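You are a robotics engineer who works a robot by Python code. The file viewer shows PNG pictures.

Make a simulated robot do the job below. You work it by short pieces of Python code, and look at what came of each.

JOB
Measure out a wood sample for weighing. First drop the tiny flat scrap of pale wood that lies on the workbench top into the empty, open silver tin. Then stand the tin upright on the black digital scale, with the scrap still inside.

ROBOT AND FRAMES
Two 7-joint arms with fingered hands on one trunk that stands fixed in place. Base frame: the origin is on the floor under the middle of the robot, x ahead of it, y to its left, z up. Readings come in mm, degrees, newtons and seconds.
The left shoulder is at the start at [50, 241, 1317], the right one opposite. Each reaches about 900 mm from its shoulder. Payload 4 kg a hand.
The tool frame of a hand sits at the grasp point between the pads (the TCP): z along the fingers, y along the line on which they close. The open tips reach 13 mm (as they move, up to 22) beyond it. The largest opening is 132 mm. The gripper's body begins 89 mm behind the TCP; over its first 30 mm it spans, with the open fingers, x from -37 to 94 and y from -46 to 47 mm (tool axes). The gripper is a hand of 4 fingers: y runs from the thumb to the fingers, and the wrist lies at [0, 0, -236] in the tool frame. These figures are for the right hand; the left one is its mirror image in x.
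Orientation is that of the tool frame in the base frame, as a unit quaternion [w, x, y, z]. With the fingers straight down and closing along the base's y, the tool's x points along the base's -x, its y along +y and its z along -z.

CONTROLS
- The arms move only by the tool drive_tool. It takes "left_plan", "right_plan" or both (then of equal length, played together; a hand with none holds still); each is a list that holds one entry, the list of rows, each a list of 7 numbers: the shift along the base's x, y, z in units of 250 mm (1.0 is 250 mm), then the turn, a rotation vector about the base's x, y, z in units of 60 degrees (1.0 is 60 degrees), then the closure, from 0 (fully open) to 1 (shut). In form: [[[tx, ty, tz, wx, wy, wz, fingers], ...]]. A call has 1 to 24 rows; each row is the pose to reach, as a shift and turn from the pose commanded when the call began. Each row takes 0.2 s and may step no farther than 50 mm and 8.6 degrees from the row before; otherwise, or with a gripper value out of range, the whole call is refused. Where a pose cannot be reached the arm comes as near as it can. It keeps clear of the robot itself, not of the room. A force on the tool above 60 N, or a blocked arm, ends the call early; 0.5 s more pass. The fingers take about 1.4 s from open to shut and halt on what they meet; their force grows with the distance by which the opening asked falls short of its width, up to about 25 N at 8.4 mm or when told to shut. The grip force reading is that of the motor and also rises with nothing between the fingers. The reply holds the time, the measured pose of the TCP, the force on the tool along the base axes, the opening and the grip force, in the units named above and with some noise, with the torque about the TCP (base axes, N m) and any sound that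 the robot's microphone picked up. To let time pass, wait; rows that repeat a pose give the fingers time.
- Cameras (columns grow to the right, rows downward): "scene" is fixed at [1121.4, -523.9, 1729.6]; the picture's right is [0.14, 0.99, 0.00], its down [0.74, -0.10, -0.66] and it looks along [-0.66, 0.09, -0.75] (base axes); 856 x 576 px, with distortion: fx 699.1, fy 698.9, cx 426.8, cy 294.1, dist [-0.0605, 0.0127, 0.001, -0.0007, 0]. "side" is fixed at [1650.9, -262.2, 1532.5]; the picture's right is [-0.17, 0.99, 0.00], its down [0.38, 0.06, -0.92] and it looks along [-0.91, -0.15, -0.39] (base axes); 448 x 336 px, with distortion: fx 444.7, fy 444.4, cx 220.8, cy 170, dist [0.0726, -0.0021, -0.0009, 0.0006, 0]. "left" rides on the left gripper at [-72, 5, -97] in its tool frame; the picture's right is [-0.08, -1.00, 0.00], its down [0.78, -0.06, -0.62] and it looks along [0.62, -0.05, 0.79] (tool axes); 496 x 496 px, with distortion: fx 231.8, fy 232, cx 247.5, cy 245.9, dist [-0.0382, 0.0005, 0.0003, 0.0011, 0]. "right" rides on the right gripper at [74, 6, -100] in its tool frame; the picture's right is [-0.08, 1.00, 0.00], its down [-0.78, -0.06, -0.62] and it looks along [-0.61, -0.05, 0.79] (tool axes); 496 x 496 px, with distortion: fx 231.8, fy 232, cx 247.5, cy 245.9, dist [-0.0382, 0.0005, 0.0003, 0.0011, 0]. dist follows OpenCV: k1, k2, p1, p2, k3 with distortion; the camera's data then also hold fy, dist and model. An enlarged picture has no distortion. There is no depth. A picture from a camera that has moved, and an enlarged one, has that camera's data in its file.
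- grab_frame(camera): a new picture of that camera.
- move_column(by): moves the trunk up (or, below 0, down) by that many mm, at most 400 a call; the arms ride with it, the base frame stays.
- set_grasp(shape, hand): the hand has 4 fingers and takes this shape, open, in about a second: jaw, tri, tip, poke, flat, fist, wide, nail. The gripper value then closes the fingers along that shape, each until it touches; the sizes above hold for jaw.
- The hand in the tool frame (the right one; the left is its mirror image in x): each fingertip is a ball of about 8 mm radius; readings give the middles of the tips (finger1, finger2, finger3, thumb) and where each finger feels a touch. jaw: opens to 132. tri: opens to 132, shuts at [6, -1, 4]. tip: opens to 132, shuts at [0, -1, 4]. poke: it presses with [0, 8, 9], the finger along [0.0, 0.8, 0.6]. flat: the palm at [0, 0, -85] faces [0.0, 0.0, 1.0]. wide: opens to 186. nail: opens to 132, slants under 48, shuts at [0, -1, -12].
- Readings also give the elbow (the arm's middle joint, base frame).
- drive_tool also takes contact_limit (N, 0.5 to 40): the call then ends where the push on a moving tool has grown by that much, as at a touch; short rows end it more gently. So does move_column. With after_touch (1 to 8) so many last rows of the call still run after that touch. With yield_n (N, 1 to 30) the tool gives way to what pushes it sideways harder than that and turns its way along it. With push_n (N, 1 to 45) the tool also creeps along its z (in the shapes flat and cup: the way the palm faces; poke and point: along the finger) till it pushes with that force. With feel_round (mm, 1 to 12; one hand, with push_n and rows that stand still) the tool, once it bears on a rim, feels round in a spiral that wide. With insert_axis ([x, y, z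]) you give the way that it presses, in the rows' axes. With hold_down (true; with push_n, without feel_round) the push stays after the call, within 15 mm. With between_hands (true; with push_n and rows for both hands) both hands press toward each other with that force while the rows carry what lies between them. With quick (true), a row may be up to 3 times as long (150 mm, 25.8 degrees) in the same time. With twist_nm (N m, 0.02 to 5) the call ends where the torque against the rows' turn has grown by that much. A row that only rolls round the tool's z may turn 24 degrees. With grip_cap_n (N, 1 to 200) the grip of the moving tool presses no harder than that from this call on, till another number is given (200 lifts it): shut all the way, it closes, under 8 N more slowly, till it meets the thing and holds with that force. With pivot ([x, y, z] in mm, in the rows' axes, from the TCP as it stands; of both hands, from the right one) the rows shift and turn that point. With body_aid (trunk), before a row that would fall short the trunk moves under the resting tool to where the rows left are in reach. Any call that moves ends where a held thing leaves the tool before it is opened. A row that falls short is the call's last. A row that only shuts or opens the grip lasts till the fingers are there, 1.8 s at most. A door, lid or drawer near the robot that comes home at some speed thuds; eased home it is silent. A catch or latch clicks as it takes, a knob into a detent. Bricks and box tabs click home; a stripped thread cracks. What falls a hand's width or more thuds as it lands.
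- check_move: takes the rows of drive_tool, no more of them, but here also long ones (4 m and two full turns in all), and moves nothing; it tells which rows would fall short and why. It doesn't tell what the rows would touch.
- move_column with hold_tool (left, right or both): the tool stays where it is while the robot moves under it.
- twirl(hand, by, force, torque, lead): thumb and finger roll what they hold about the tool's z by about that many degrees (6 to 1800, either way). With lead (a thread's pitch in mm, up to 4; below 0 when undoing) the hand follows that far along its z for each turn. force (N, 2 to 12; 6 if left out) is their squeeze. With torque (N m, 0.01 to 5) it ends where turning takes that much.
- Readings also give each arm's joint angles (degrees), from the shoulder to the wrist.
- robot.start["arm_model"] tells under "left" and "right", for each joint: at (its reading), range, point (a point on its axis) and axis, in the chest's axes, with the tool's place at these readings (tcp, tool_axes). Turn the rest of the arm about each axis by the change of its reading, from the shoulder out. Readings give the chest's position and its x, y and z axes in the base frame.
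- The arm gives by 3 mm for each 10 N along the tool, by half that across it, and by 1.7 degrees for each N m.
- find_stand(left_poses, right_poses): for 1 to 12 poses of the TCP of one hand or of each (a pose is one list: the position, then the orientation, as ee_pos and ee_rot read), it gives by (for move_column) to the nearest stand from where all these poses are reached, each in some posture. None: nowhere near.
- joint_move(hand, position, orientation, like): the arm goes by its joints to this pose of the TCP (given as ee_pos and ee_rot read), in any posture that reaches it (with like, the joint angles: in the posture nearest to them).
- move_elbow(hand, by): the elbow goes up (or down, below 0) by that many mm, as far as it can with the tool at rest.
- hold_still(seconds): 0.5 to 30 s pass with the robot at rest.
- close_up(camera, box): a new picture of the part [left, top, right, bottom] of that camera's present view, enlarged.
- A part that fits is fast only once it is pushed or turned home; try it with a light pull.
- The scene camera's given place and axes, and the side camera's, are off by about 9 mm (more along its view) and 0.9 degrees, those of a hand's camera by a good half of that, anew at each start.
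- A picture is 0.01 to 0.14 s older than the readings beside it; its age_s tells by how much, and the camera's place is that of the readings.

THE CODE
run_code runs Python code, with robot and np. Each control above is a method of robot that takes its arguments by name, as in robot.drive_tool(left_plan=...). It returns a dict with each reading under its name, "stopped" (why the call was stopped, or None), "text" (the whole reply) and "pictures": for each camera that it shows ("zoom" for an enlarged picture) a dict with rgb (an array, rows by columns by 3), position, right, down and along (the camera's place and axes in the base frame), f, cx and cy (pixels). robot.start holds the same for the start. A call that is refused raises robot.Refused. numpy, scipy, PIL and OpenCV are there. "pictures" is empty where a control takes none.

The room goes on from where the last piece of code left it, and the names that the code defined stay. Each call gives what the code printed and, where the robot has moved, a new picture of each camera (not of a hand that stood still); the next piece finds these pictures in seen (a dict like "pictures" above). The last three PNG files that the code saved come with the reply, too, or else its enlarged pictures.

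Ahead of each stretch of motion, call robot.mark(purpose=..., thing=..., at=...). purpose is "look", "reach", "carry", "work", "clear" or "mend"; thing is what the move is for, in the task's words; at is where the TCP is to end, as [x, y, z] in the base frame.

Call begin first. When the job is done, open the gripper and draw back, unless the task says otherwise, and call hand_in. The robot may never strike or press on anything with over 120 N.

Request:
begin()

```text
The code runs in /workdir/runs/start0.
t: 0.0
left_ee_pos: [454.9, -80.6, 1206.1]
left_ee_rot: [0.001, -0.001, 1.0, 0.0]
left_force: [-0.1, -1.0, 0.2]
left_moment: [-0.01, 0.0, -0.03]
left_opening: 131.9
left_gripper_force: 0.0
left_shape: jaw
left_fingertips: [[-22.7, 73.8, 5.3], [-0.3, 73.9, 5.5], [22.8, 74.0, 4.4], [0.4, -75.7, 4.2]]
left_joint angles: [130.8, -3.3, 60.5, 84.4, 137.0, 70.1, -22.2]
left_elbow: [319.5, 196.5, 1528.4]
right_ee_pos: [301.8, -408.3, 1212.6]
right_ee_rot: [-0.001, 0.001, 1.0, 0.0]
right_force: [-0.4, -0.7, -0.6]
right_moment: [-0.02, 0.02, 0.02]
right_opening: 131.7
right_gripper_force: 0.0
right_shape: jaw
right_fingertips: [[22.7, 74.0, 4.9], [0.0, 74.0, 5.4], [-23.7, 74.6, 5.2], [1.0, -75.0, 3.9]]
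right_joint angles: [157.0, -17.6, -51.6, 130.7, -143.7, 53.7, 19.0]
right_elbow: [199.6, -161.0, 1619.2]
trunk travel left (down, up): [-327.0, 24.0]
chest position: [29.1, -0.1, 1316.2]
chest axes: [[1.0, 0.0, -0.0004], [0.0, 1.0, 0.0], [0.0004, 0.0, 1.0]]
at 0 s; pictures: scene, right, left, side
```

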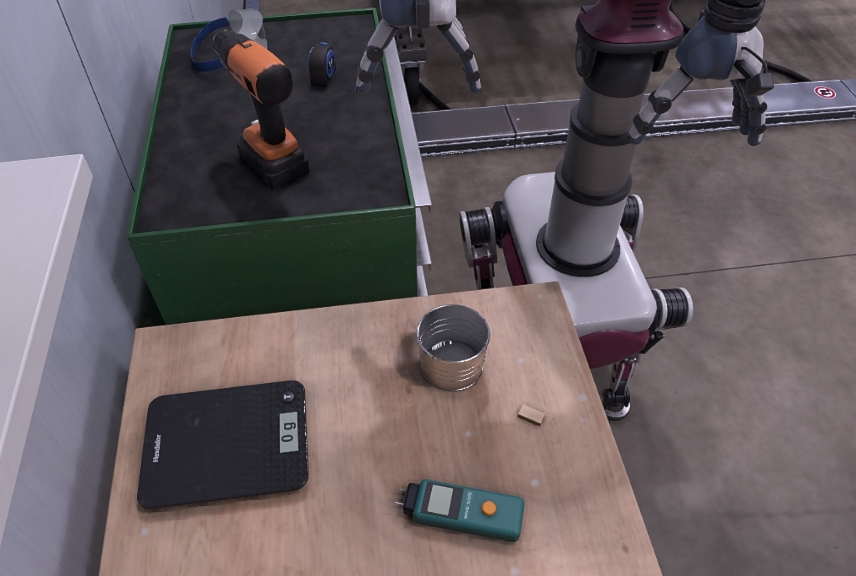

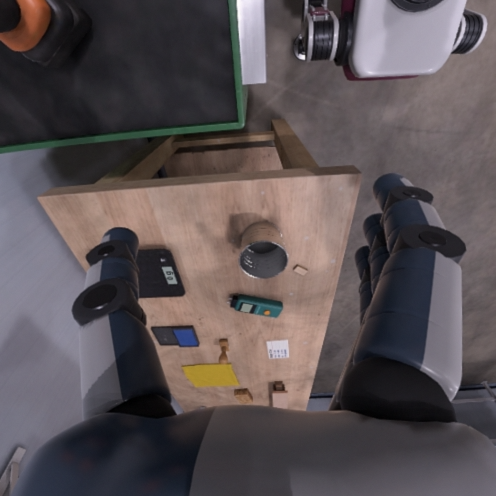

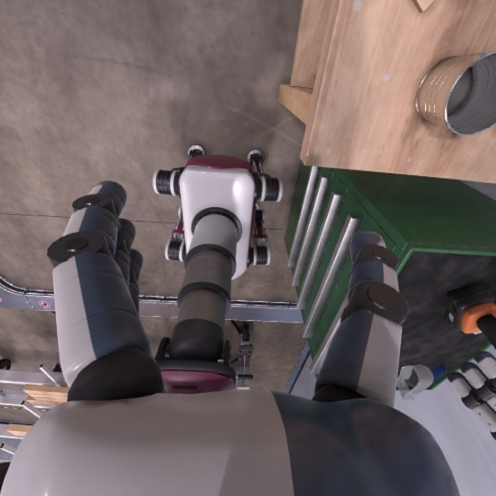

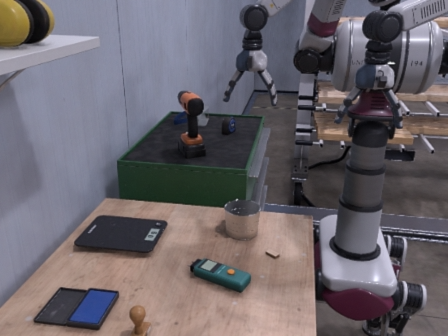

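```python
import numpy as np, cv2
from PIL import Image
S=robot.start
print(S.keys())
for k,v in S['pictures'].items():
    print(k,{a:(b if a!='rgb' else b.shape) for a,b in v.items()})
print(S['arm_model'])
z1=robot.close_up(camera='scene',box=[400,290,580,450])
print({a:(b if a!='rgb' else b.shape) for a,b in z1['pictures']['zoom'].items()})
z2=robot.close_up(camera='side',box=[210,190,300,270])
z3=robot.close_up(camera='right',box=[225,210,325,310])
```

```text
dict_keys(['stopped', 'text', 't', 'left_ee_pos', 'left_ee_rot', 'left_force', 'left_moment', 'left_opening', 'left_gripper_force', 'left_shape', 'left_fingertips', 'left_joint angles', 'left_elbow', 'right_ee_pos', 'right_ee_rot', 'right_force', 'right_moment', 'right_opening', 'right_gripper_force', 'right_shape', 'right_fingertips', 'right_joint angles', 'right_elbow', 'trunk travel left (down, up)', 'chest position', 'chest axes', 'pictures', 'arm_model'])
scene {'position': array([1121.4, -523.9, 1729.6]), 'right': array([0.1379, 0.9905, 0.    ]), 'down': array([ 0.7413, -0.1032, -0.6632]), 'along': array([-0.6569,  0.0914, -0.7484]), 'f': 699.1, 'cx': 426.8, 'cy': 294.1, 'fy': 698.9, 'dist': array([-0.0605,  0.0127,  0.001 , -0.0007,  0.    ]), 'model': 'radial', 'age_s': 0.02, 'rgb': (576, 856, 3)}
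right {'position': array([ 227.7, -403.7, 1313.7]), 'right': array([ 0.0792,  0.9968, -0.0012]), 'down': array([ 0.7871, -0.0618,  0.6137]), 'along': array([ 0.6117, -0.0496, -0.7896]), 'f': 231.8, 'cx': 247.5, 'cy': 245.9, 'fy': 232.0, 'dist': array([-0.0382,  0.0005,  0.0003,  0.0011,  0.    ]), 'model': 'radial', 'age_s': 0.025, 'rgb': (496, 496, 3)}
left {'position': array([ 525.4,  -73.8, 1304.2]), 'right': array([ 0.0782, -0.9969,  0.0012]), 'down': array([-0.7856, -0.0609,  0.6159]), 'along': array([-0.6138, -0.0491, -0.7879]), 'f': 231.8, 'cx': 247.5, 'cy': 245.9, 'fy': 232.0, 'dist': array([-0.0382,  0.0005,  0.0003,  0.0011,  0.    ]), 'model': 'radial', 'age_s': 0.033, 'rgb': (496, 496, 3)}
side {'position': array([1650.9, -262.2, 1532.5]), 'right': array([-0.1667,  0.986 ,  0.    ]), 'down': array([ 0.3803,  0.0643, -0.9226]), 'along': array([-0.9097, -0.1538, -0.3857]), 'f': 444.7, 'cx': 220.8, 'cy': 170.0, 'fy': 444.4, 'dist': array([ 0.0726, -0.0021, -0.0009,  0.0006,  0.    ]), 'model': 'radial', 'age_s': 0.031, 'rgb': (336, 448, 3)}
{'left': {'at': [130.81, -3.27, 60.49, 84.36, 137.04, 70.12, -22.24], 'range': [[-66.0, 170.0], [-23.0, 147.0], [-147.0, 147.0], [2.0, 144.0], [-164.0, 164.0], [-115.0, 115.0], [-172.0, 172.0]], 'point': [[20.0, 170.2, 0.0], [20.0, 241.2, 0.0], [97.8, 235.3, 67.2], [288.0, 195.2, 211.6], [346.2, 107.8, 198.2], [423.2, -79.7, 125.1], [423.3, -79.7, 70.1]], 'axis': [[0.0, -1.0, 0.0], [-0.6536, 0.0, 0.7569], [-0.7556, 0.057, -0.6525], [0.5901, 0.4918, -0.6403], [-0.3573, 0.8703, 0.3391], [0.9252, 0.3794, 0.0011], [-0.0014, 0.0005, 1.0]], 'slides': [False, False, False, False, False, False, False], 'tcp': [423.5, -79.8, -111.2], 'tool_axes': [[-1.0, -0.0011, -0.0014], [-0.0011, 1.0, -0.0005], [0.0014, -0.0005, -1.0]]}, 'right': {'at':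 [157.03, -17.57, -51.62, 130.72, -143.72, 53.74, 18.96], 'range': [[-66.0, 170.0], [-23.0, 147.0], [-147.0, 147.0], [2.0, 144.0], [-164.0, 164.0], [-115.0, 115.0], [-172.0, 172.0]], 'point': [[20.0, -170.2, 0.0], [20.0, -241.2, 0.0], [58.3, -210.1, 90.4], [167.9, -160.4, 300.5], [216.0, -245.6, 260.3], [272.2, -410.0, 133.0], [272.1, -410.1, 78.0]], 'axis': [[0.0, -1.0, 0.0], [0.9207, 0.0, -0.3902], [0.372, 0.3018, 0.8778], [0.6486, 0.592, -0.4784], [0.2605, -0.7633, -0.5912], [0.946, 0.3241, -0.0015], [-0.0013, -0.0007, -1.0]], 'slides': [False, False, False, False, False, False, False], 'tcp': [271.8, -410.2, -103.4], 'tool_axes': [[-1.0, 0.0009, 0.0013], [0.0009, 1.0, -0.0007], [-0.0013, -0.0007, -1.0]]}}
{'position': array([1121.4, -523.9, 1729.6]), 'right': array([0.1379, 0.9905, 0.    ]), 'down': array([ 0.7413, -0.1032, -0.6632]), 'along': array([-0.6569,  0.0914, -0.7484]), 'f': 2497.3, 'cx': 200.5, 'cy': 14.8, 'age_s': 0.02, 'rgb': (575, 856, 3)}
at 0 s; pictures: 002_zoom.png, 003_zoom.png, 004_zoom.png
```

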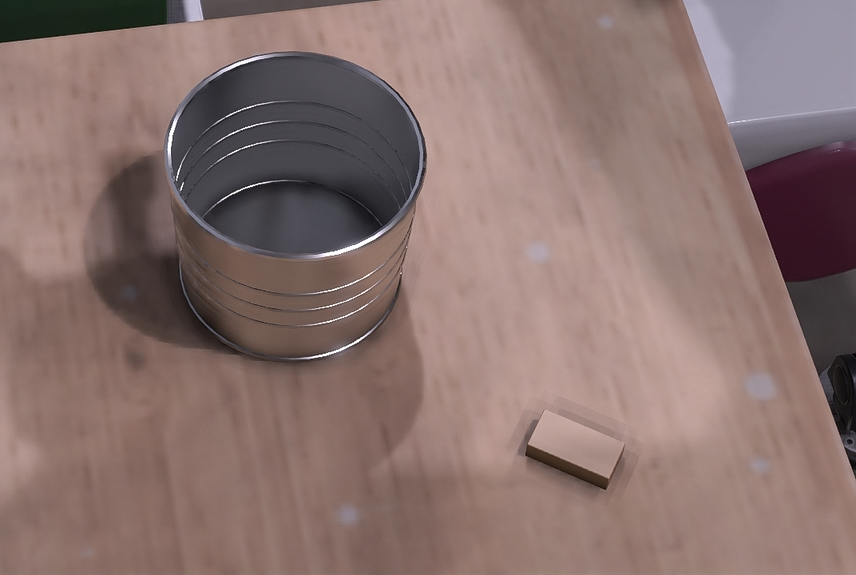

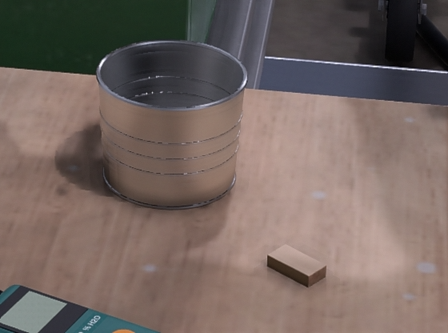

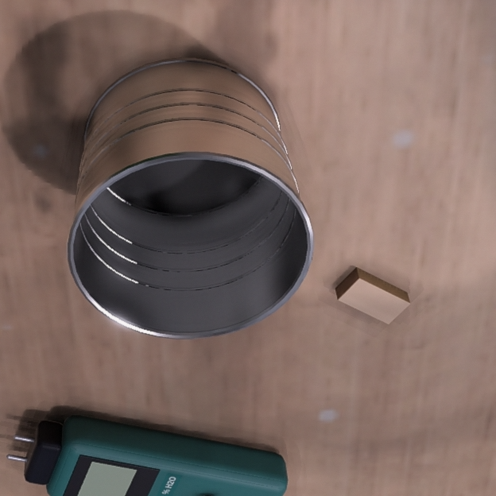

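```python
Z={}
Z['s1']=z1['pictures']['zoom'];Z['d1']=z2['pictures']['zoom'];Z['r1']=z3['pictures']['zoom']
def cu(cam,box,name):
    Z[name]=robot.close_up(camera=cam,box=box)['pictures']['zoom']; return Z[name]
cu('left',[376,0,496,140],'l1')
cu('scene',[120,360,330,520],'s2')
cu('side',[65,200,180,270],'d2')
for k,v in Z.items(): print(k,v['f'],v['cx'],v['cy'],v['rgb'].shape)
def ray(p,uv):
    uv=np.array(uv,float)
    if 'dist' in p:
        K=np.array([[p['f'],0,p['cx']],[0,p.get('fy',p['f']),p['cy']],[0,0,1]])
        xy=cv2.undistortPoints(uv.reshape(1,1,2),K,np.array(p['dist'],float)).ravel()
    else: xy=(uv-[p['cx'],p['cy']])/p['f']
    d=xy[0]*np.array(p['right'])+xy[1]*np.array(p['down'])+np.array(p['along'])
    return np.array(p['position'],float),d/np.linalg.norm(d)
def tri(*obs):
    A=np.zeros((3,3));b=np.zeros(3);rs=[ray(p,uv) for p,uv in obs]
    for o,d in rs:
        M=np.eye(3)-np.outer(d,d);A+=M;b+=M@o
    X=np.linalg.solve(A,b)
    return X.round(1),[round(float(np.linalg.norm(np.cross(X-o,d))),1) for o,d in rs]
def onz(p,uv,z):
    o,d=ray(p,uv);return (o+d*(z-o[2])/d[2]).round(1)
def proj(p,X):
    v=np.array(X,float)-p['position'];c=np.array([v@p['right'],v@p['down'],v@p['along']])
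    if 'dist' in p:
        K=np.array([[p['f'],0,p['cx']],[0,p.get('fy',p['f']),p['cy']],[0,0,1]])
        return cv2.projectPoints(c.reshape(1,1,3),np.zeros(3),np.zeros(3),K,np.array(p['dist'],float))[0].ravel()
    return c[:2]/c[2]*p['f']+[p['cx'],p['cy']]
print(tri((Z['s1'],(576,444)),(Z['d1'],(297,260)),(Z['r1'],(373,301))))
print(tri((Z['s1'],(576,444)),(Z['r1'],(373,301))))
print(tri((Z['s1'],(296,154)),(Z['d1'],(172,75)),(Z['r1'],(190,245))))
```

```text
s1 2497.3 200.5 14.8 (575, 856, 3)
d1 1854.7 81.7 -83.5 (333, 448, 3)
r1 1144.1 111.3 177.9 (496, 496, 3)
l1 693.7 -350.2 818.9 (496, 496, 3)
s2 2458.4 1146.2 -232.1 (575, 856, 3)
d2 1749.6 607.7 -88.4 (333, 448, 3)
(array([ 638.3, -302.1,  888.6]), [12.8, 13.0, 6.7])
(array([ 633.1, -308.2,  902.4]), [2.1, 2.1])
(array([ 533.6, -396. ,  957.4]), [12.2, 12.5, 5.8])
at 0 s; pictures: 005_zoom.png, 006_zoom.png, 007_zoom.png
```

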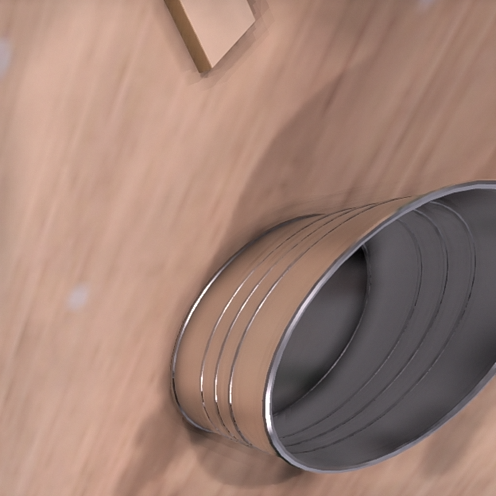

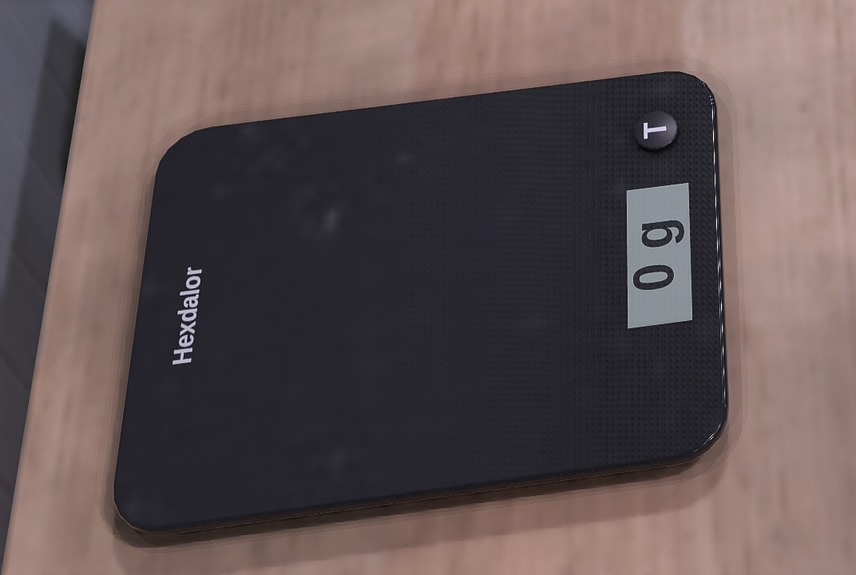

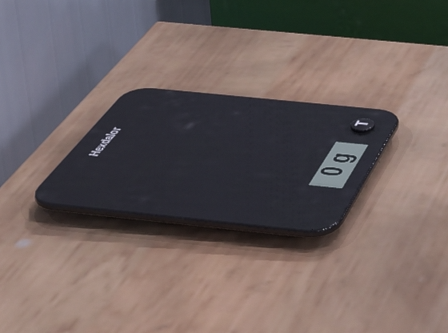

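```python
cu('scene',[345,10,495,110],'s3')
cu('scene',[620,60,780,165],'s4')
cu('side',[205,50,305,125],'d3')
from scipy.spatial.transform import Rotation as Rot
def R_of(q): return Rot.from_quat([q[1],q[2],q[3],q[0]])
def tips(r,h): return R_of(r[h+'_ee_rot']).apply(np.array(r[h+'_fingertips']))+r[h+'_ee_pos']
for n,h in [('s3','right'),('s4','left'),('d3','right')]:
    print(n,[proj(Z[n],t).round(0) for t in tips(S,h)])
```

```text
s3 [array([758., 398.]), array([776., 451.]), array([797., 504.]), array([159., 490.])]
s4 [array([754., 491.]), array([712., 436.]), array([672., 378.]), array([128., 482.])]
d3 [array([298., 208.]), array([296., 216.]), array([294., 224.]), array([ 82., 205.])]
at 0 s; pictures: 008_zoom.png, 009_zoom.png, 010_zoom.png
```

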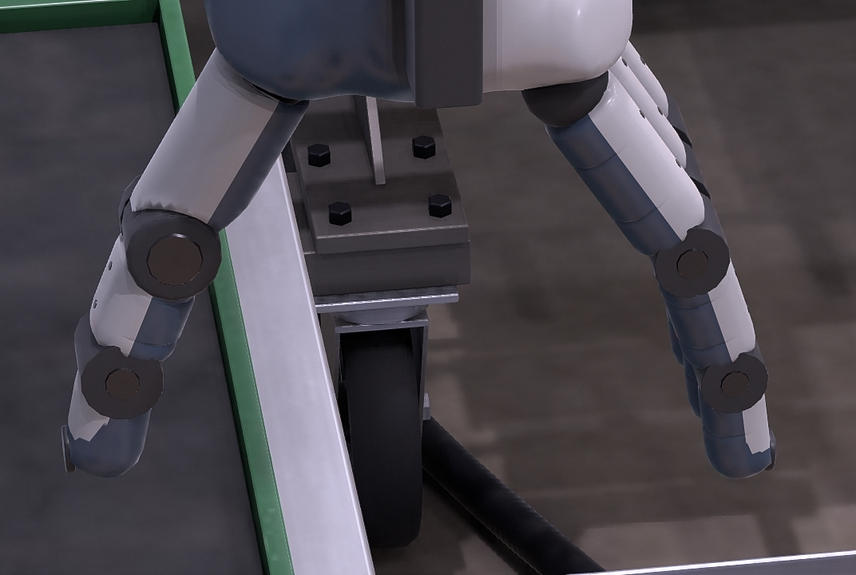

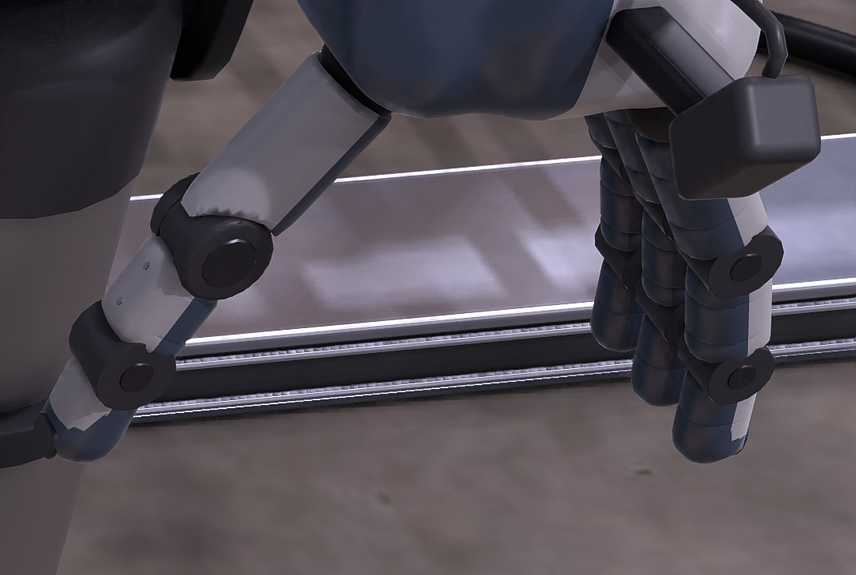

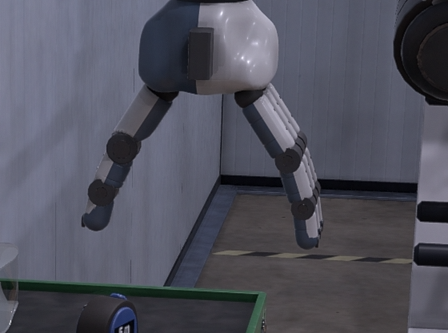

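```python
def cross(name,pts=()):
    return Image.fromarray(Z[name]['rgb'])
cu('right',[120,235,210,325],'r2')
cu('right',[300,140,390,230],'r3')
cu('left',[265,120,355,210],'l2')
cu('scene',[490,240,640,340],'s5')
cu('side',[275,190,355,250],'d4')
cu('side',[335,75,448,160],'d5')
a=np.hstack([Z['r2']['rgb'],Z['r3']['rgb'],Z['l2']['rgb']]);Image.fromarray(a).save('a.png')
Image.fromarray(Z['s5']['rgb']).save('b.png')
Image.fromarray(np.hstack([Z['d4']['rgb'][:333],Z['d5']['rgb'][:333]])).save('c.png')
print([proj(Z['d5'],t).round(0) for t in tips(S,'left')])
```

```text
[array([240., 183.]), array([234., 174.]), array([228., 163.]), array([  6., 162.])]
at 0 s; pictures: a.png, b.png, c.png
```

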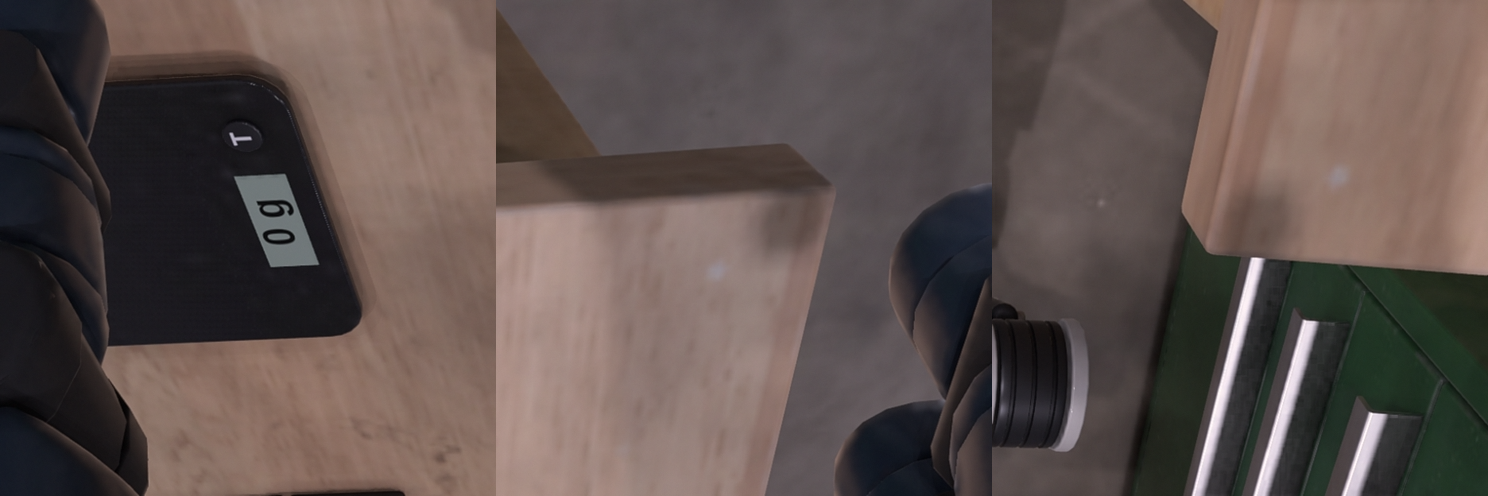

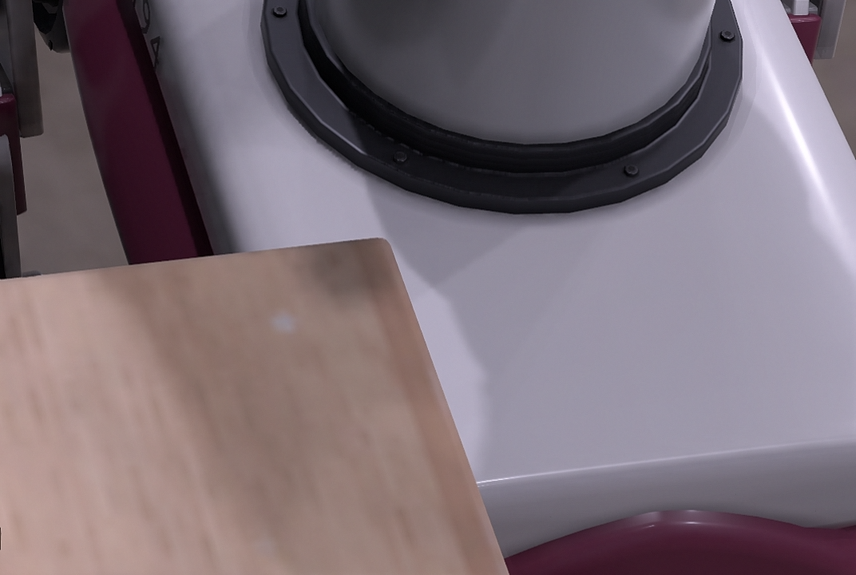

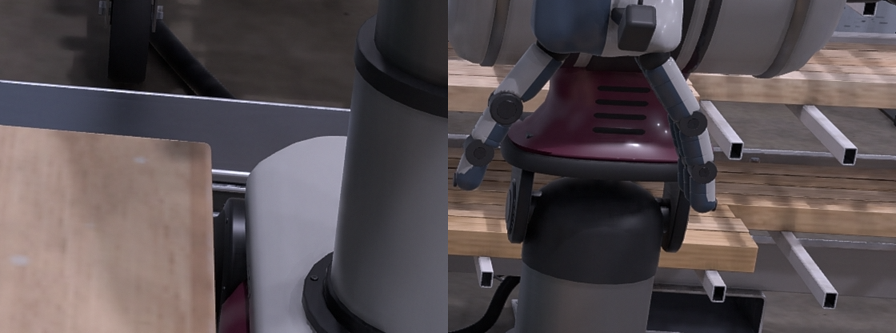

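```python
from scipy.optimize import least_squares
camof={'s':'scene','d':'side','r':'right','l':'left'}
obs={
'A':[('s1',538,252),('d1',318,195),('r1',403,139),('l1',78,297),('d4',19,261)],
'B':[('s1',347,514),('d1',149,268),('r1',328,415)],
'C':[('s1',760,386),('d1',426,267)],
'D':[('s1',761,466),('d1',409,297)],
'E':[('s1',605,22),('d1',409,120),('r3',716-496,271),('l2',1339-992,177),('s5',284,322),('d4',139,160)],
'F':[('s1',128,293),('d1',72,168),('r1',39,151)],
'c1':[('s1',545,409),('d1',286,244),('r1',357,279)],
'c2':[('s1',625,443),('d1',326,266),('r1',410,303),('l1',212,67)],
'c3':[('s1',609,479),('d1',308,277),('r1',389,324)],
'c4':[('s1',527,444),('d1',267,255),('r1',337,299)],
'lcd1':[('s2',626,190),('d2',335,142),('r2',234,177)],
'lcd2':[('s2',688,183),('d2',368,144),('r2',286,174)],
'lcd3':[('s2',692,320),('d2',342,188),('r2',319,265)],
'lcd4':[('s2',628,328),('d2',309,185),('r2',271,267)],
'T':[('s2',655,130),('d2',362,123),('r2',241,138)],
}
obs['c1'].append(('l1',255,21))
tr,tl=tips(S,'right'),tips(S,'left')
known=[('s3',736,447,tr[2]),('s3',107,443,tr[3]),('s4',706,430,tl[0]),('s4',661,376,tl[1]),('s4',620,323,tl[2]),('s4',85,428,tl[3]),('d3',308,237,tr[2]),('d3',96,218,tr[3]),('d5',704-448,201,tl[0]),('d5',468-448,179,tl[3])]
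def corr(p,c):
    # c: 3 shift + 3 rotvec (deg) in camera axes
    A=np.array([p['right'],p['down'],p['along']]).T
    A2=A@Rot.from_rotvec(np.radians(c[3:])).as_matrix()
    q=dict(p);q['position']=np.array(p['position'])+A@c[:3];q['right'],q['down'],q['along']=A2.T
    return q
cams='sdrl'
def solve(obs,known,flat='ABCDEF'):
    names=list(obs)
    X0=np.array([tri(*[(Z[n],(u,v)) for n,u,v in obs[k]])[0] for k in names])
    def res(x):
        C={c:x[6*i:6*i+6] for i,c in enumerate(cams)};X=x[25:].reshape(-1,3);r=[]
        for c in cams:
            s=1 if c in 'sd' else .55
            r+=list(C[c]/(s*np.array([5,5,8,.55,.55,.55])))
        P={n:corr(Z[n],C[n[0]]) for n in Z}
        for k,Xk in zip(names,X):
            for n,u,v in obs[k]: r+=list((proj(P[n],Xk)-[u,v])/1.5)
            if k in flat or k.startswith('t_'): r.append((Xk[2]-x[24])/.3)
        for n,u,v,Xk in known:
            d=np.linalg.norm(Xk-P[n]['position']);r+=list((proj(P[n],Xk)-[u,v])/(1.3*P[n]['f']/d))
        return np.array(r)
    o=least_squares(res,np.r_[np.zeros(24),885,X0.ravel()],loss='soft_l1',f_scale=2)
    C={c:o.x[6*i:6*i+6] for i,c in enumerate(cams)}
    cov=np.linalg.inv(o.jac.T@o.jac)
    return C,o.x[24],dict(zip(names,o.x[25:].reshape(-1,3))),o,np.sqrt(np.diag(cov))
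C,zt,X,o,sd=solve(obs,known)
np.set_printoptions(suppress=True,precision=2,linewidth=150)
print(C,zt,sd[24:31],o.cost,np.abs(o.fun).max())
for k in X: print(k,X[k])
P={n:corr(Z[n],C[n[0]]) for n in Z}
```

```text
{'s': array([ 3.98,  1.93,  1.4 , -0.54,  0.4 ,  0.59]), 'd': array([-7.48, -3.05,  3.54,  0.24,  0.  , -0.57]), 'r': array([ 0.34, -1.68, -5.44,  0.43, -0.01, -0.  ]), 'l': array([ 2.04, -4.  , -3.15,  0.02,  0.72, -0.65])} 880.2543611313735 [1.72 1.77 0.91 1.73 1.69 1.2  1.75] 494.1010274087487 87.77974829522485
A [ 543.77 -291.64  880.02]
B [ 654.13 -392.54  880.52]
C [ 621.28 -220.1   880.28]
D [ 656.62 -230.46  880.26]
E [ 426.11 -232.15  880.35]
F [ 538.58 -462.84  880.1 ]
c1 [ 630.13 -310.68  893.48]
c2 [ 642.25 -283.23  888.5 ]
c3 [ 657.68 -292.5   888.1 ]
c4 [ 637.71 -319.94  887.98]
lcd1 [ 593.33 -645.99  896.76]
lcd2 [ 593.52 -621.84  896.8 ]
lcd3 [ 653.44 -622.26  896.68]
lcd4 [ 653.13 -646.04  896.47]
T [ 568.59 -634.02  899.22]
at 0 s; pictures: none, as the robot has not moved
```

```python
obs['c1']=[('s1',545,409),('d1',286,244),('r1',357,279),('l1',212,67)]
obs['c2']=[('s1',625,443),('d1',326,266),('r1',410,303)]
obs['c4']=[('s1',527,444),('d1',267,255),('r1',337,299),('l1',255,21)]
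C,zt,X,o,sd=solve(obs,known)
print(C,zt,sd[24:31],o.cost,np.abs(o.fun).max())
for k in X: print(k,X[k])
P={n:corr(Z[n],C[n[0]]) for n in Z}
cs=np.array([X['c%d'%i] for i in (1,2,3,4)])
print('scrap',cs.mean(0),[np.linalg.norm(cs[i]-cs[(i+1)%4]).round(1) for i in range(4)])
lg=(cs[1]-cs[0]+cs[2]-cs[3])/2;sh=(cs[2]-cs[1]+cs[3]-cs[0])/2
print(np.degrees(np.arctan2(lg[1],lg[0])),np.degrees(np.arctan2(sh[1],sh[0])))
rim={'s1':[(296,51),(164,155),(427,155),(296,259),(200,87),(390,86)],'r1':[(190,152),(68,250),(314,240),(185,338)],'d1':[(96,72),(247,78),(172,40),(172,110)],'l1':[(263,410),(330,472),(490,180)]}
def rr(x):
    return [np.linalg.norm(onz(P[n],uv,x[2])[:2]-x[:2])-x[3] for n in rim for uv in rim[n]]
def onz(p,uv,z):
    o,d=ray(p,uv);return (o+d*(z-o[2])/d[2])
f=least_squares(rr,[535,-395,955,45]);print('rim',f.x,f.fun)
bot={'s1':[(296,361),(200,316),(385,320)],'r1':[(190,58),(110,85),(260,85)],'d1':[(170,209)]}
f2=least_squares(lambda x:[np.linalg.norm(onz(P[n],uv,zt+1)[:2]-x[:2])-x[2] for n in bot for uv in bot[n]],[535,-395,45]);print('bot',f2.x,f2.fun)
for uv in [(160,135),(714,68),(730,452),(110,535),(420,300)]: print(onz(P['s2'],uv,896.5))
sc=corr(S['pictures']['scene'],C['s'])
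for uv in [(559,282),(136,328),(100,575),(660,575)]: print('bench',onz(sc,uv,zt))
for uv in [(397,490),(420,480),(524,497),(519,541),(413,521)]: print('meter',onz(sc,uv,zt+22))
si=corr(S['pictures']['side'],C['d'])
print('shelf',tri((sc,(83,155)),(si,(99,37))))
print('drill',tri((sc,(272,82)),(si,(196,105))))
print('cart',tri((sc,(130,236)),(si,(117,161))),tri((sc,(414,208)),(si,(250,172))))
```

```text
{'s': array([ 6.94,  3.11,  1.42, -0.49,  0.25,  0.5 ]), 'd': array([-3.94, -1.13,  3.35,  0.31, -0.15, -0.63]), 'r': array([ 0.51, -1.12, -4.81,  0.47,  0.04, -0.14]), 'l': array([  1.25,  -0.39, -12.6 ,   0.31,   0.11,   0.29])} 880.4928530161576 [1.7  1.74 0.89 1.71 1.69 1.19 1.73] 315.4422016595245 87.7563623070825
A [ 544.29 -291.57  880.32]
B [ 654.57 -391.82  880.74]
C [ 621.25 -219.65  880.5 ]
D [ 656.62 -229.91  880.49]
E [ 426.03 -232.37  880.61]
F [ 539.02 -462.39  880.3 ]
c1 [ 623.7  -308.91  888.34]
c2 [ 643.07 -281.77  887.92]
c3 [ 657.54 -291.81  887.86]
c4 [ 637.68 -319.3   887.79]
lcd1 [ 594.21 -645.33  896.72]
lcd2 [ 594.33 -621.19  896.75]
lcd3 [ 654.24 -621.45  896.56]
lcd4 [ 653.99 -645.23  896.36]
T [ 569.45 -633.43  899.2 ]
scrap [ 640.5  -300.45  887.98] [np.float64(33.4), np.float64(17.6), np.float64(33.9), np.float64(17.4)]
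54.321813000554435 -35.6751030979001
rim [ 537.63 -394.78  958.76   50.85] [ 0.76  0.15  0.4  -0.1  -1.33  0.1   0.42  0.1  -0.19 -0.59  0.43 -0.44  0.74  0.41 -0.34 -0.71  0.18]
bot [ 537.1  -394.03   46.04] [ 0.19 -0.92 -0.33 -0.18  0.74 -0.18  0.67]
[ 540.93 -828.15  896.5 ]
[ 541.59 -609.67  896.5 ]
[ 709.47 -609.42  896.5 ]
[ 708.43 -826.78  896.5 ]
[ 630.6  -722.79  896.5 ]
bench [ 400.79 -193.58  880.49]
bench [ 395.94 -868.62  880.49]
bench [ 780.64 -867.46  880.49]
bench [ 879.09 -199.42  880.49]
meter [ 731.89 -498.96  902.49]
meter [ 722.64 -468.35  902.49]
meter [ 765.18 -342.76  902.49]
meter [ 819.41 -361.87  902.49]
meter [ 775.29 -484.49  902.49]
shelf (array([ 698.8, -700.3, 1425.3]), [0.0, 0.0])
drill (array([ 174.6, -611. , 1152.1]), [1.7, 1.7])
cart (array([ 277.3, -868.6,  964.5]), [2.1, 2.1]) (array([ 264.1, -408.7,  952.5]), [4.7, 4.7])
at 0 s; pictures: none, as the robot has not moved
```

```python
for k in obs:
    print(k,[(n,(proj(P[n],X[k])-[u,v]).round(1).tolist()) for n,u,v in obs[k]])
for n,u,v,Xk in known: print(n,proj(P[n],Xk)-[u,v])
```

```text
A [('s1', [-0.0, -0.3]), ('d1', [0.6, -0.3]), ('r1', [0.2, 0.7]), ('l1', [0.7, -0.0]), ('d4', [0.2, -1.0])]
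B [('s1', [2.8, 1.9]), ('d1', [0.4, -0.4]), ('r1', [-131.6, -94.3])]
C [('s1', [0.2, -0.2]), ('d1', [-0.4, 0.5])]
D [('s1', [0.3, -0.1]), ('d1', [-0.4, -0.0])]
E [('s1', [0.1, 0.1]), ('d1', [0.1, -0.2]), ('r3', [0.1, -0.2]), ('l2', [-0.7, -0.1]), ('s5', [-1.3, 0.7]), ('d4', [0.9, 0.2])]
F [('s1', [-0.1, -1.0]), ('d1', [0.1, -1.1]), ('r1', [0.0, 1.8])]
c1 [('s1', [-0.6, 0.0]), ('d1', [-1.0, 0.6]), ('r1', [2.5, -0.3]), ('l1', [0.5, 0.1])]
c2 [('s1', [-0.4, 0.1]), ('d1', [0.0, 0.1]), ('r1', [0.5, 0.1])]
c3 [('s1', [-0.2, -0.1]), ('d1', [0.5, 0.2]), ('r1', [-0.2, 0.2])]
c4 [('s1', [-0.3, -0.2]), ('d1', [-0.1, 0.5]), ('r1', [0.5, 0.3]), ('l1', [0.0, 0.0])]
lcd1 [('s2', [0.1, 0.4]), ('d2', [0.6, -0.3]), ('r2', [-0.4, -0.0])]
lcd2 [('s2', [0.5, -0.4]), ('d2', [-0.2, 0.9]), ('r2', [-0.5, 0.3])]
lcd3 [('s2', [0.0, -0.3]), ('d2', [-0.5, 0.3]), ('r2', [0.3, 0.0])]
lcd4 [('s2', [0.1, -0.1]), ('d2', [-0.5, -0.1]), ('r2', [0.2, -0.1])]
T [('s2', [-0.2, -0.5]), ('d2', [-0.3, 0.6]), ('r2', [0.3, 0.1])]
s3 [5.91 4.09]
s3 [-5.35 -1.93]
s4 [-0.23  1.26]
s4 [2.99 1.32]
s4 [ 4.11 -3.89]
s4 [-6.02 -0.43]
d3 [1.16 1.66]
d3 [ 0.42 -0.72]
d5 [-1.47  0.42]
d5 [-0.75 -1.53]
at 0 s; pictures: none, as the robot has not moved
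```

```python
obs['B']=obs['B'][:2]
C,zt,X,o,sd=solve(obs,known)
print(C,zt,o.cost)
P={n:corr(Z[n],C[n[0]]) for n in Z}
cs=np.array([X['c%d'%i] for i in (1,2,3,4)]);print('scrap',cs.mean(0))
f=least_squares(rr,[535,-395,955,45]);print('rim',f.x)
R0=Rot.from_matrix(np.diag([-1.,1,-1]))
def ori(h,t=0): return Rot.from_euler('z',h,degrees=True)*Rot.from_euler('y',-t,degrees=True)*R0
def quat(R): q=R.as_quat();return [float(q[3]),float(q[0]),float(q[1]),float(q[2])]
cur={'p':np.array(S['right_ee_pos'],float),'R':R_of(S['right_ee_rot'])}
def row(p,R,g): return [float(v) for v in np.r_[(np.array(p)-cur['p'])/250,(R*cur['R'].inv()).as_rotvec()/np.radians(60),g]]
plan=[([640,-300,960],ori(54),.79),([640,-300,882],ori(54),.79),([640,-300,1000],ori(54),1),([537,-394,1000],ori(30),1),([537,-394,930],ori(30),1),([537,-394,1000],ori(30),.8),([490,-385,1000],ori(-10,40),0),([534,-394,935],ori(-10,40),0),([534,-394,1000],ori(-10,40),0),([623,-733,1000],ori(-40,40),0),([623,-733,951],ori(-40,40),0)]
r=robot.check_move(right_plan=[[row(*a) for a in plan]]);print(r['text'])
print(robot.find_stand(right_poses=[list(map(float,p))+quat(R) for p,R,g in plan])['text'])
```

```text
{'s': array([ 6.52,  1.85,  0.93, -0.58,  0.27,  0.49]), 'd': array([-3.83, -3.32,  3.  ,  0.23, -0.16, -0.54]), 'r': array([ 0.45, -1.61, -4.9 ,  0.22,  0.04, -0.24]), 'l': array([  1.31,  -0.41, -14.17,   0.35,   0.1 ,   0.32])} 880.9774333068887 17.689885044408044
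scrap [ 641.73 -300.73  889.23]
rim [ 538.8  -394.98  959.73   50.82]
every row is in reach
right fingertips at the last pose, as now bent (base frame): [[660.0, -669.0, 933.0], [673.0, -680.0, 948.0], [687.0, -692.0, 962.0], [577.0, -794.0, 949.0]]
by: -100.0
at 0 s; pictures: scene, side
```

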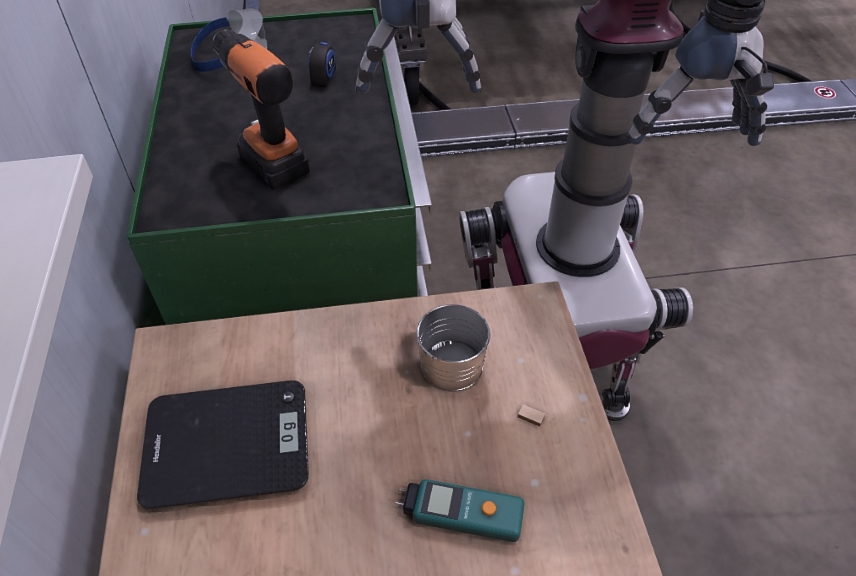

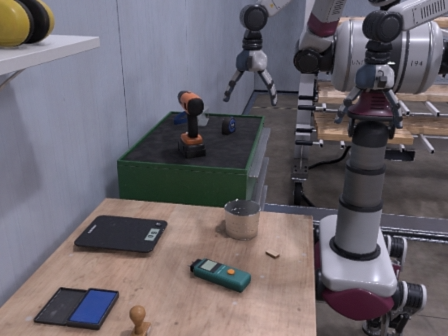

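```python
from scipy.spatial.transform import Slerp
from scipy.interpolate import BSpline
cur['g']=0.
def show(r):
    print('stopped',r['stopped'],'t',r['t'])
    for k in ['ee_pos','ee_rot','force','moment','opening','gripper_force','fingertips','joint angles','elbow']: print(' ',k,r.get('right_'+k))
    print('  ', [l for l in r['text'].split('\n') if not l.startswith(('left_','right_ee','right_force','right_mom','right_open','right_grip','right_fingertips','right_joint','right_elbow','chest axes','t:'))])
def ease(u): return 0.5*(0.5-0.5*np.cos(np.pi*u))+0.5*(u*u*(3-2*u)) 
def path(ctrl,R1,g1,n,rw=(0,1),gw=(0,1)):
    pts=np.array([cur['p']]+[np.array(c,float) for c in ctrl]);k=min(3,len(pts)-1)
    kn=np.r_[np.zeros(k),np.linspace(0,1,len(pts)-k+1),np.ones(k)]
    D=BSpline(kn,pts,k)(np.linspace(0,1,600));s=np.r_[0,np.cumsum(np.linalg.norm(np.diff(D,axis=0),axis=1))];s/=s[-1]
    sl=Slerp([0,1],Rot.concatenate([cur['R'],R1]));out=[]
    for i in range(1,n+1):
        e=ease(i/n);p=np.array([np.interp(e,s,D[:,j]) for j in range(3)])
        w=lambda a:float(np.clip((e-a[0])/(a[1]-a[0]),0,1))
        out.append((p,sl(w(rw)),cur['g']+(g1-cur['g'])*w(gw)))
    return out
def steps(pl):
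    q=[(cur['p'],cur['R'],0)]+list(pl)
    return max(np.linalg.norm(np.array(b[0])-a[0]) for a,b in zip(q,q[1:])),max(np.degrees((b[1]*a[1].inv()).magnitude()) for a,b in zip(q,q[1:]))
def go(pl,**kw):
    global last
    r=robot.drive_tool(right_plan=[[row(*a) for a in pl]],**kw);last=r
    if r['stopped'] is None and 'push_n' not in kw: cur['p'],cur['R']=np.array(pl[-1][0],float),pl[-1][1]
    else: cur['p'],cur['R']=np.array(r['right_ee_pos'],float),R_of(r['right_ee_rot'])
    cur['g']=pl[-1][2];show(r);return r
robot.mark(purpose='reach',thing='scrap of pale wood',at=[641,-301,884])
r=robot.set_grasp(shape='nail',hand='right');show(r)
pl=path([[520,-345,1130],[641,-301,1020],[641,-301,930]],ori(54.3),.78,16,rw=(0,.95),gw=(0,.85))
print(steps(pl))
r=go(pl)
```

```text
stopped None t 0.9
  ee_pos [301.8, -408.3, 1212.6]
  ee_rot [-0.001, 0.001, 1.0, 0.0]
  force [-0.4, -0.5, 0.4]
  moment [0.0, -0.01, 0.03]
  opening 131.8
  gripper_force 0.0
  fingertips [[23.1, 100.3, -9.7], [0.0, 74.0, 5.4], [-22.5, 100.6, -10.3], [0.3, -76.6, 3.6]]
  joint angles [157.0, -17.6, -51.6, 130.7, -143.7, 53.7, 19.0]
  elbow [199.6, -161.0, 1619.2]
   ['right_shape: nail', 'trunk travel left (down, up): [-327.0, 24.0]', 'chest position: [29.1, -0.1, 1316.2]']
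(np.float64(45.34164145930353), np.float64(5.464578782571946))
stopped None t 4.5
  ee_pos [641.8, -302.2, 929.6]
  ee_rot [0.001, -0.456, 0.89, -0.001]
  force [-0.5, -0.2, 0.9]
  moment [0.0, -0.02, 0.02]
  opening 29.1
  gripper_force 0.2
  fingertips [[22.6, 103.1, -11.9], [-0.2, 21.5, -10.7], [-22.7, 102.5, -12.3], [-0.8, -24.2, -11.6]]
  joint angles [99.3, -6.9, -27.9, 55.3, -142.5, 51.6, 12.2]
  elbow [388.7, -213.9, 1343.6]
   ['right_shape: nail', "right joints allow a turn about the tool's z of: [170.0, -190.0]", 'trunk travel left (down, up): [-327.0, 24.0]', 'chest position: [29.5, 1.0, 1315.1]']
at 4 s; pictures: scene, right, side
```

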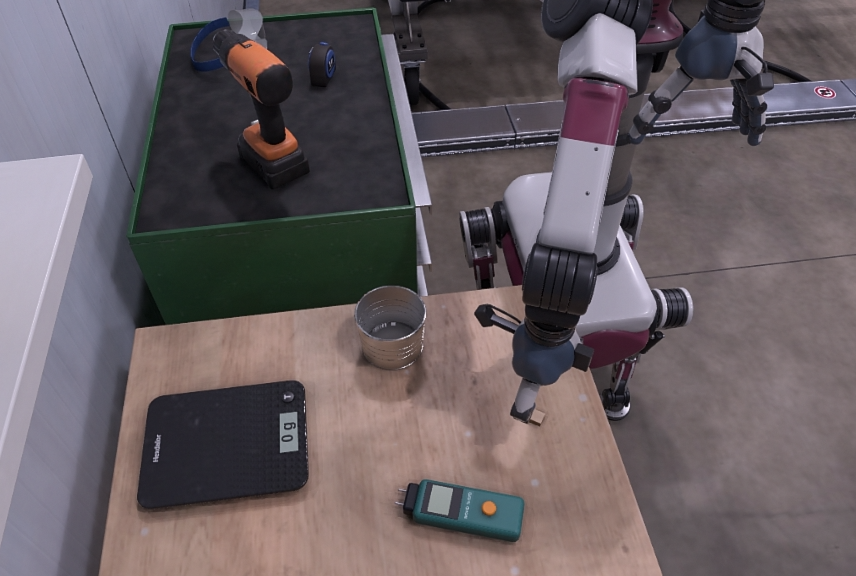

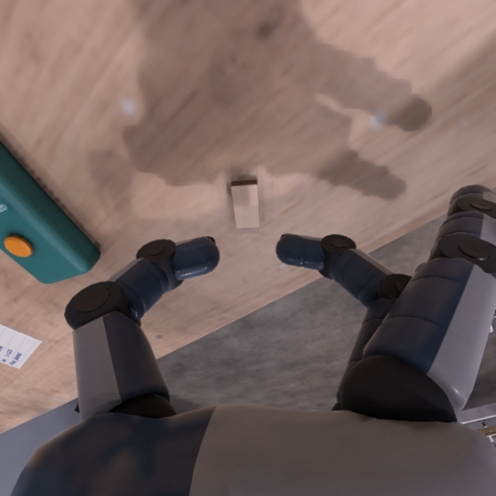

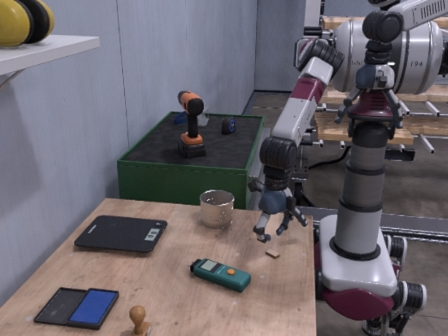

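```python
print(last['text'])
cu('scene',[330,265,460,385],'s6')
cu('side',[180,180,260,240],'d6')
cu('right',[185,160,315,290],'r4')
print('min clearance of planned TCP over old rim:',[(p.round(0).tolist()) for p,_,_ in pl[5:]])
```

```text
t: 4.5
left_ee_pos: [454.9, -80.6, 1206.2]
left_ee_rot: [0.001, -0.001, 1.0, 0.0]
left_force: [-0.7, 0.1, -0.7]
left_moment: [-0.04, 0.01, -0.03]
left_opening: 131.9
left_gripper_force: 0.0
left_shape: jaw
left_fingertips: [[-22.7, 73.8, 5.3], [-0.3, 73.9, 5.5], [22.8, 74.0, 4.4], [0.4, -75.7, 4.2]]
left_joint angles: [130.9, -3.2, 60.6, 84.3, 137.1, 70.3, -22.3]
left_elbow: [317.9, 192.3, 1525.0]
right_ee_pos: [641.8, -302.2, 929.6]
right_ee_rot: [0.001, -0.456, 0.89, -0.001]
right_force: [-0.5, -0.2, 0.9]
right_moment: [0.0, -0.02, 0.02]
right_opening: 29.1
right_gripper_force: 0.2
right_shape: nail
right_fingertips: [[22.6, 103.1, -11.9], [-0.2, 21.5, -10.7], [-22.7, 102.5, -12.3], [-0.8, -24.2, -11.6]]
right_joint angles: [99.3, -6.9, -27.9, 55.3, -142.5, 51.6, 12.2]
right_elbow: [388.7, -213.9, 1343.6]
right joints allow a turn about the tool's z of: [170.0, -190.0]
trunk travel left (down, up): [-327.0, 24.0]
chest position: [29.5, 1.0, 1315.1]
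chest axes: [[1.0, 0.0, -0.0005], [0.0, 1.0, 0.0], [0.0005, 0.0, 1.0]]
min clearance of planned TCP over old rim: [[433.0, -369.0, 1154.0], [469.0, -358.0, 1133.0], [506.0, -346.0, 1110.0], [542.0, -335.0, 1084.0], [573.0, -324.0, 1056.0], [600.0, -315.0, 1027.0], [620.0, -308.0, 998.0], [633.0, -304.0, 971.0], [639.0, -302.0, 949.0], [641.0, -301.0, 935.0], [641.0, -301.0, 930.0]]
at 4 s; pictures: 023_zoom.png, 024_zoom.png, 025_zoom.png
```

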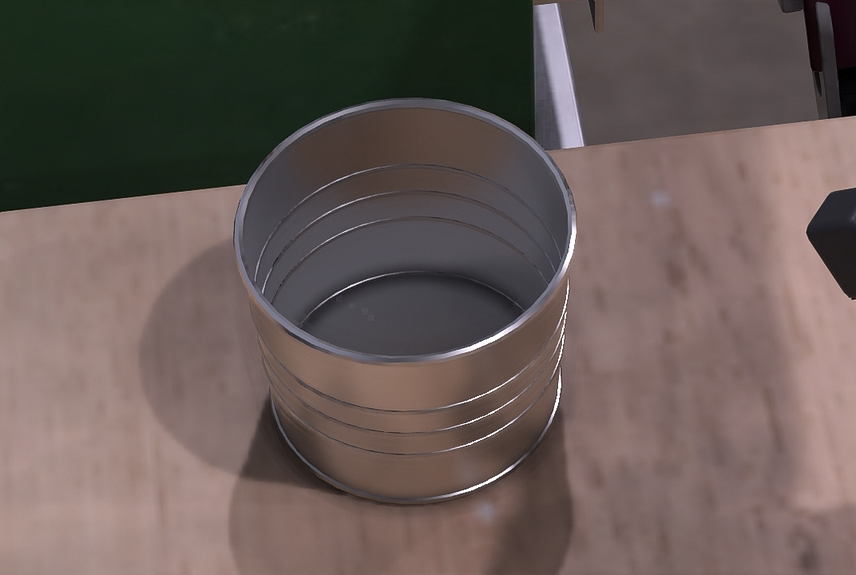

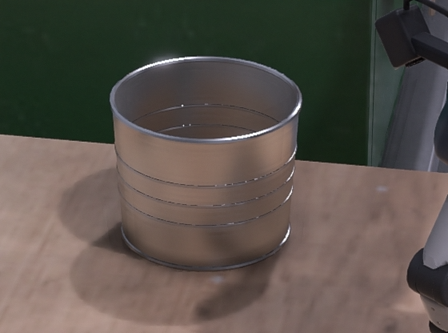

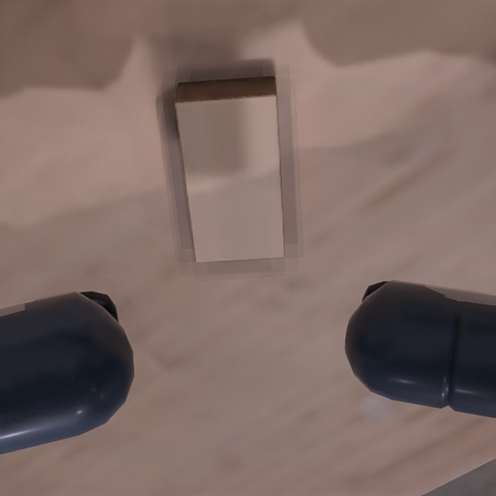

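```python
obs['c1'].append(('r4',276,95));obs['c2'].append(('r4',284,257));obs['c3'].append(('r4',195,262));obs['c4'].append(('r4',175,103))
obs['c1'][-1]=('r4',276,95)
for k in ('c1','c2','c3','c4'): print(k,proj(corr(Z['r4'],C['r']),X[k]))
Z['rf']=seen['right']
obs['A'].append(('rf',267,30)) if False else None
C,zt,X,o,sd=solve(obs,known)
print(C,zt,o.cost,np.abs(o.fun).max())
P={n:corr(Z[n],C[n[0]]) for n in Z}
cs=np.array([X['c%d'%i] for i in (1,2,3,4)]);print('scrap',cs.mean(0),cs)
lg=(cs[1]-cs[0]+cs[2]-cs[3])/2;print(np.degrees(np.arctan2(lg[1],lg[0])))
rim={'s6':[(410,97),(233,235),(578,228),(405,364),(290,137),(520,132)],'d6':[(110,98),(302,102),(205,56),(205,143)]}
f=least_squares(rr,[500,-480,959,50]);print('rim',f.x,f.fun)
tp=tips(last,'right');print(tp,(tp[1]+tp[3])/2)
for t in tp[[1,3]]: print(proj(P['r4'],t),proj(Z['r4'],t))
```

```text
c1 [291.36 104.07]
c2 [298.11 263.79]
c3 [208.74 270.24]
c4 [191.03 108.34]
{'s': array([ 5.2 ,  1.12,  0.22, -0.65,  0.33,  0.5 ]), 'd': array([-4.34, -4.06,  2.6 ,  0.22, -0.15, -0.48]), 'r': array([ 2.45,  0.57, -4.28,  0.25, -0.17, -0.28]), 'l': array([  1.75,  -0.82, -15.02,   0.43,   0.14,   0.34])} 882.0039380458429 19.687867150819258 3.413367762306162
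scrap [ 643.03 -301.24  890.18] [[ 626.2  -309.74  890.45]
 [ 645.64 -282.66  890.09]
 [ 659.91 -292.74  889.9 ]
 [ 640.37 -319.82  890.27]]
54.25356924225325
rim [ 491.5  -477.72  961.13   51.16] [ 0.48  0.05 -0.03 -0.28 -0.36 -1.01 -0.73 -0.15  1.04  0.99]
[[ 544.89 -260.31  941.2 ]
 [ 624.44 -289.47  940.24]
 [ 571.83 -223.89  941.64]
 [ 661.88 -315.68  941.27]] [ 643.16 -302.57  940.75]
[387.57 343.78] [408.94 343.93]
[ 56.65 369.12] [ 65.69 371.82]
at 4 s; pictures: none, as the robot has not moved
```

```python
cu_=np.mean([onz(Z['r4'],uv,889.5) for uv in [(276,95),(284,257),(195,262),(175,103)]],0);print('uncorrected',cu_)
tgt=(cu_[:2]+cs.mean(0)[:2])/2
off=(tp[1]+tp[3])[:2]/2-cur['p'][:2]
print(tgt,off)
g=tgt-off
robot.mark(purpose='reach',thing='scrap of pale wood',at=[float(g[0]),float(g[1]),881])
r=go(path([[g[0],g[1],905],[g[0],g[1],886]],cur['R'],cur['g'],4))
r=go([(cur['p'],cur['R'],cur['g'])]*4,push_n=3)
```

```text
uncorrected [ 645.26 -301.42  889.5 ]
[ 644.15 -301.33] [ 2.16 -1.57]
stopped None t 5.7
  ee_pos [642.6, -302.8, 887.5]
  ee_rot [0.001, -0.455, 0.89, -0.001]
  force [-0.5, 0.6, -0.9]
  moment [-0.02, 0.01, 0.01]
  opening 29.2
  gripper_force 0.0
  fingertips [[22.6, 103.1, -11.9], [-0.2, 21.5, -10.7], [-22.7, 102.5, -12.3], [-0.8, -24.2, -11.6]]
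  joint angles [93.0, -5.9, -28.5, 49.6, -141.6, 50.7, 13.4]
  elbow [393.5, -219.2, 1308.5]
   ['right_shape: nail', "right joints allow a turn about the tool's z of: [160.0, -190.0]", 'trunk travel left (down, up): [-327.0, 24.0]', 'chest position: [29.6, 0.8, 1315.1]']
stopped None t 6.8
  ee_pos [641.3, -301.6, 883.7]
  ee_rot [0.001, -0.456, 0.89, -0.001]
  force [-0.3, 0.5, 0.4]
  moment [0.02, 0.0, 0.03]
  opening 29.2
  gripper_force 0.0
  fingertips [[22.6, 103.1, -11.9], [-0.2, 21.5, -10.7], [-22.7, 102.5, -12.3], [-0.8, -24.2, -11.6]]
  joint angles [92.3, -5.8, -28.6, 48.9, -141.5, 50.6, 13.5]
  elbow [396.2, -221.5, 1302.5]
   ['right_mean force: [0.18, -0.21, -0.15]', 'right_shape: nail', "right joints allow a turn about the tool's z of: [160.0, -190.0]", 'trunk travel left (down, up): [-327.0, 24.0]', 'chest position: [29.5, 1.0, 1315.1]']
at 7 s; pictures: scene, right, side
```

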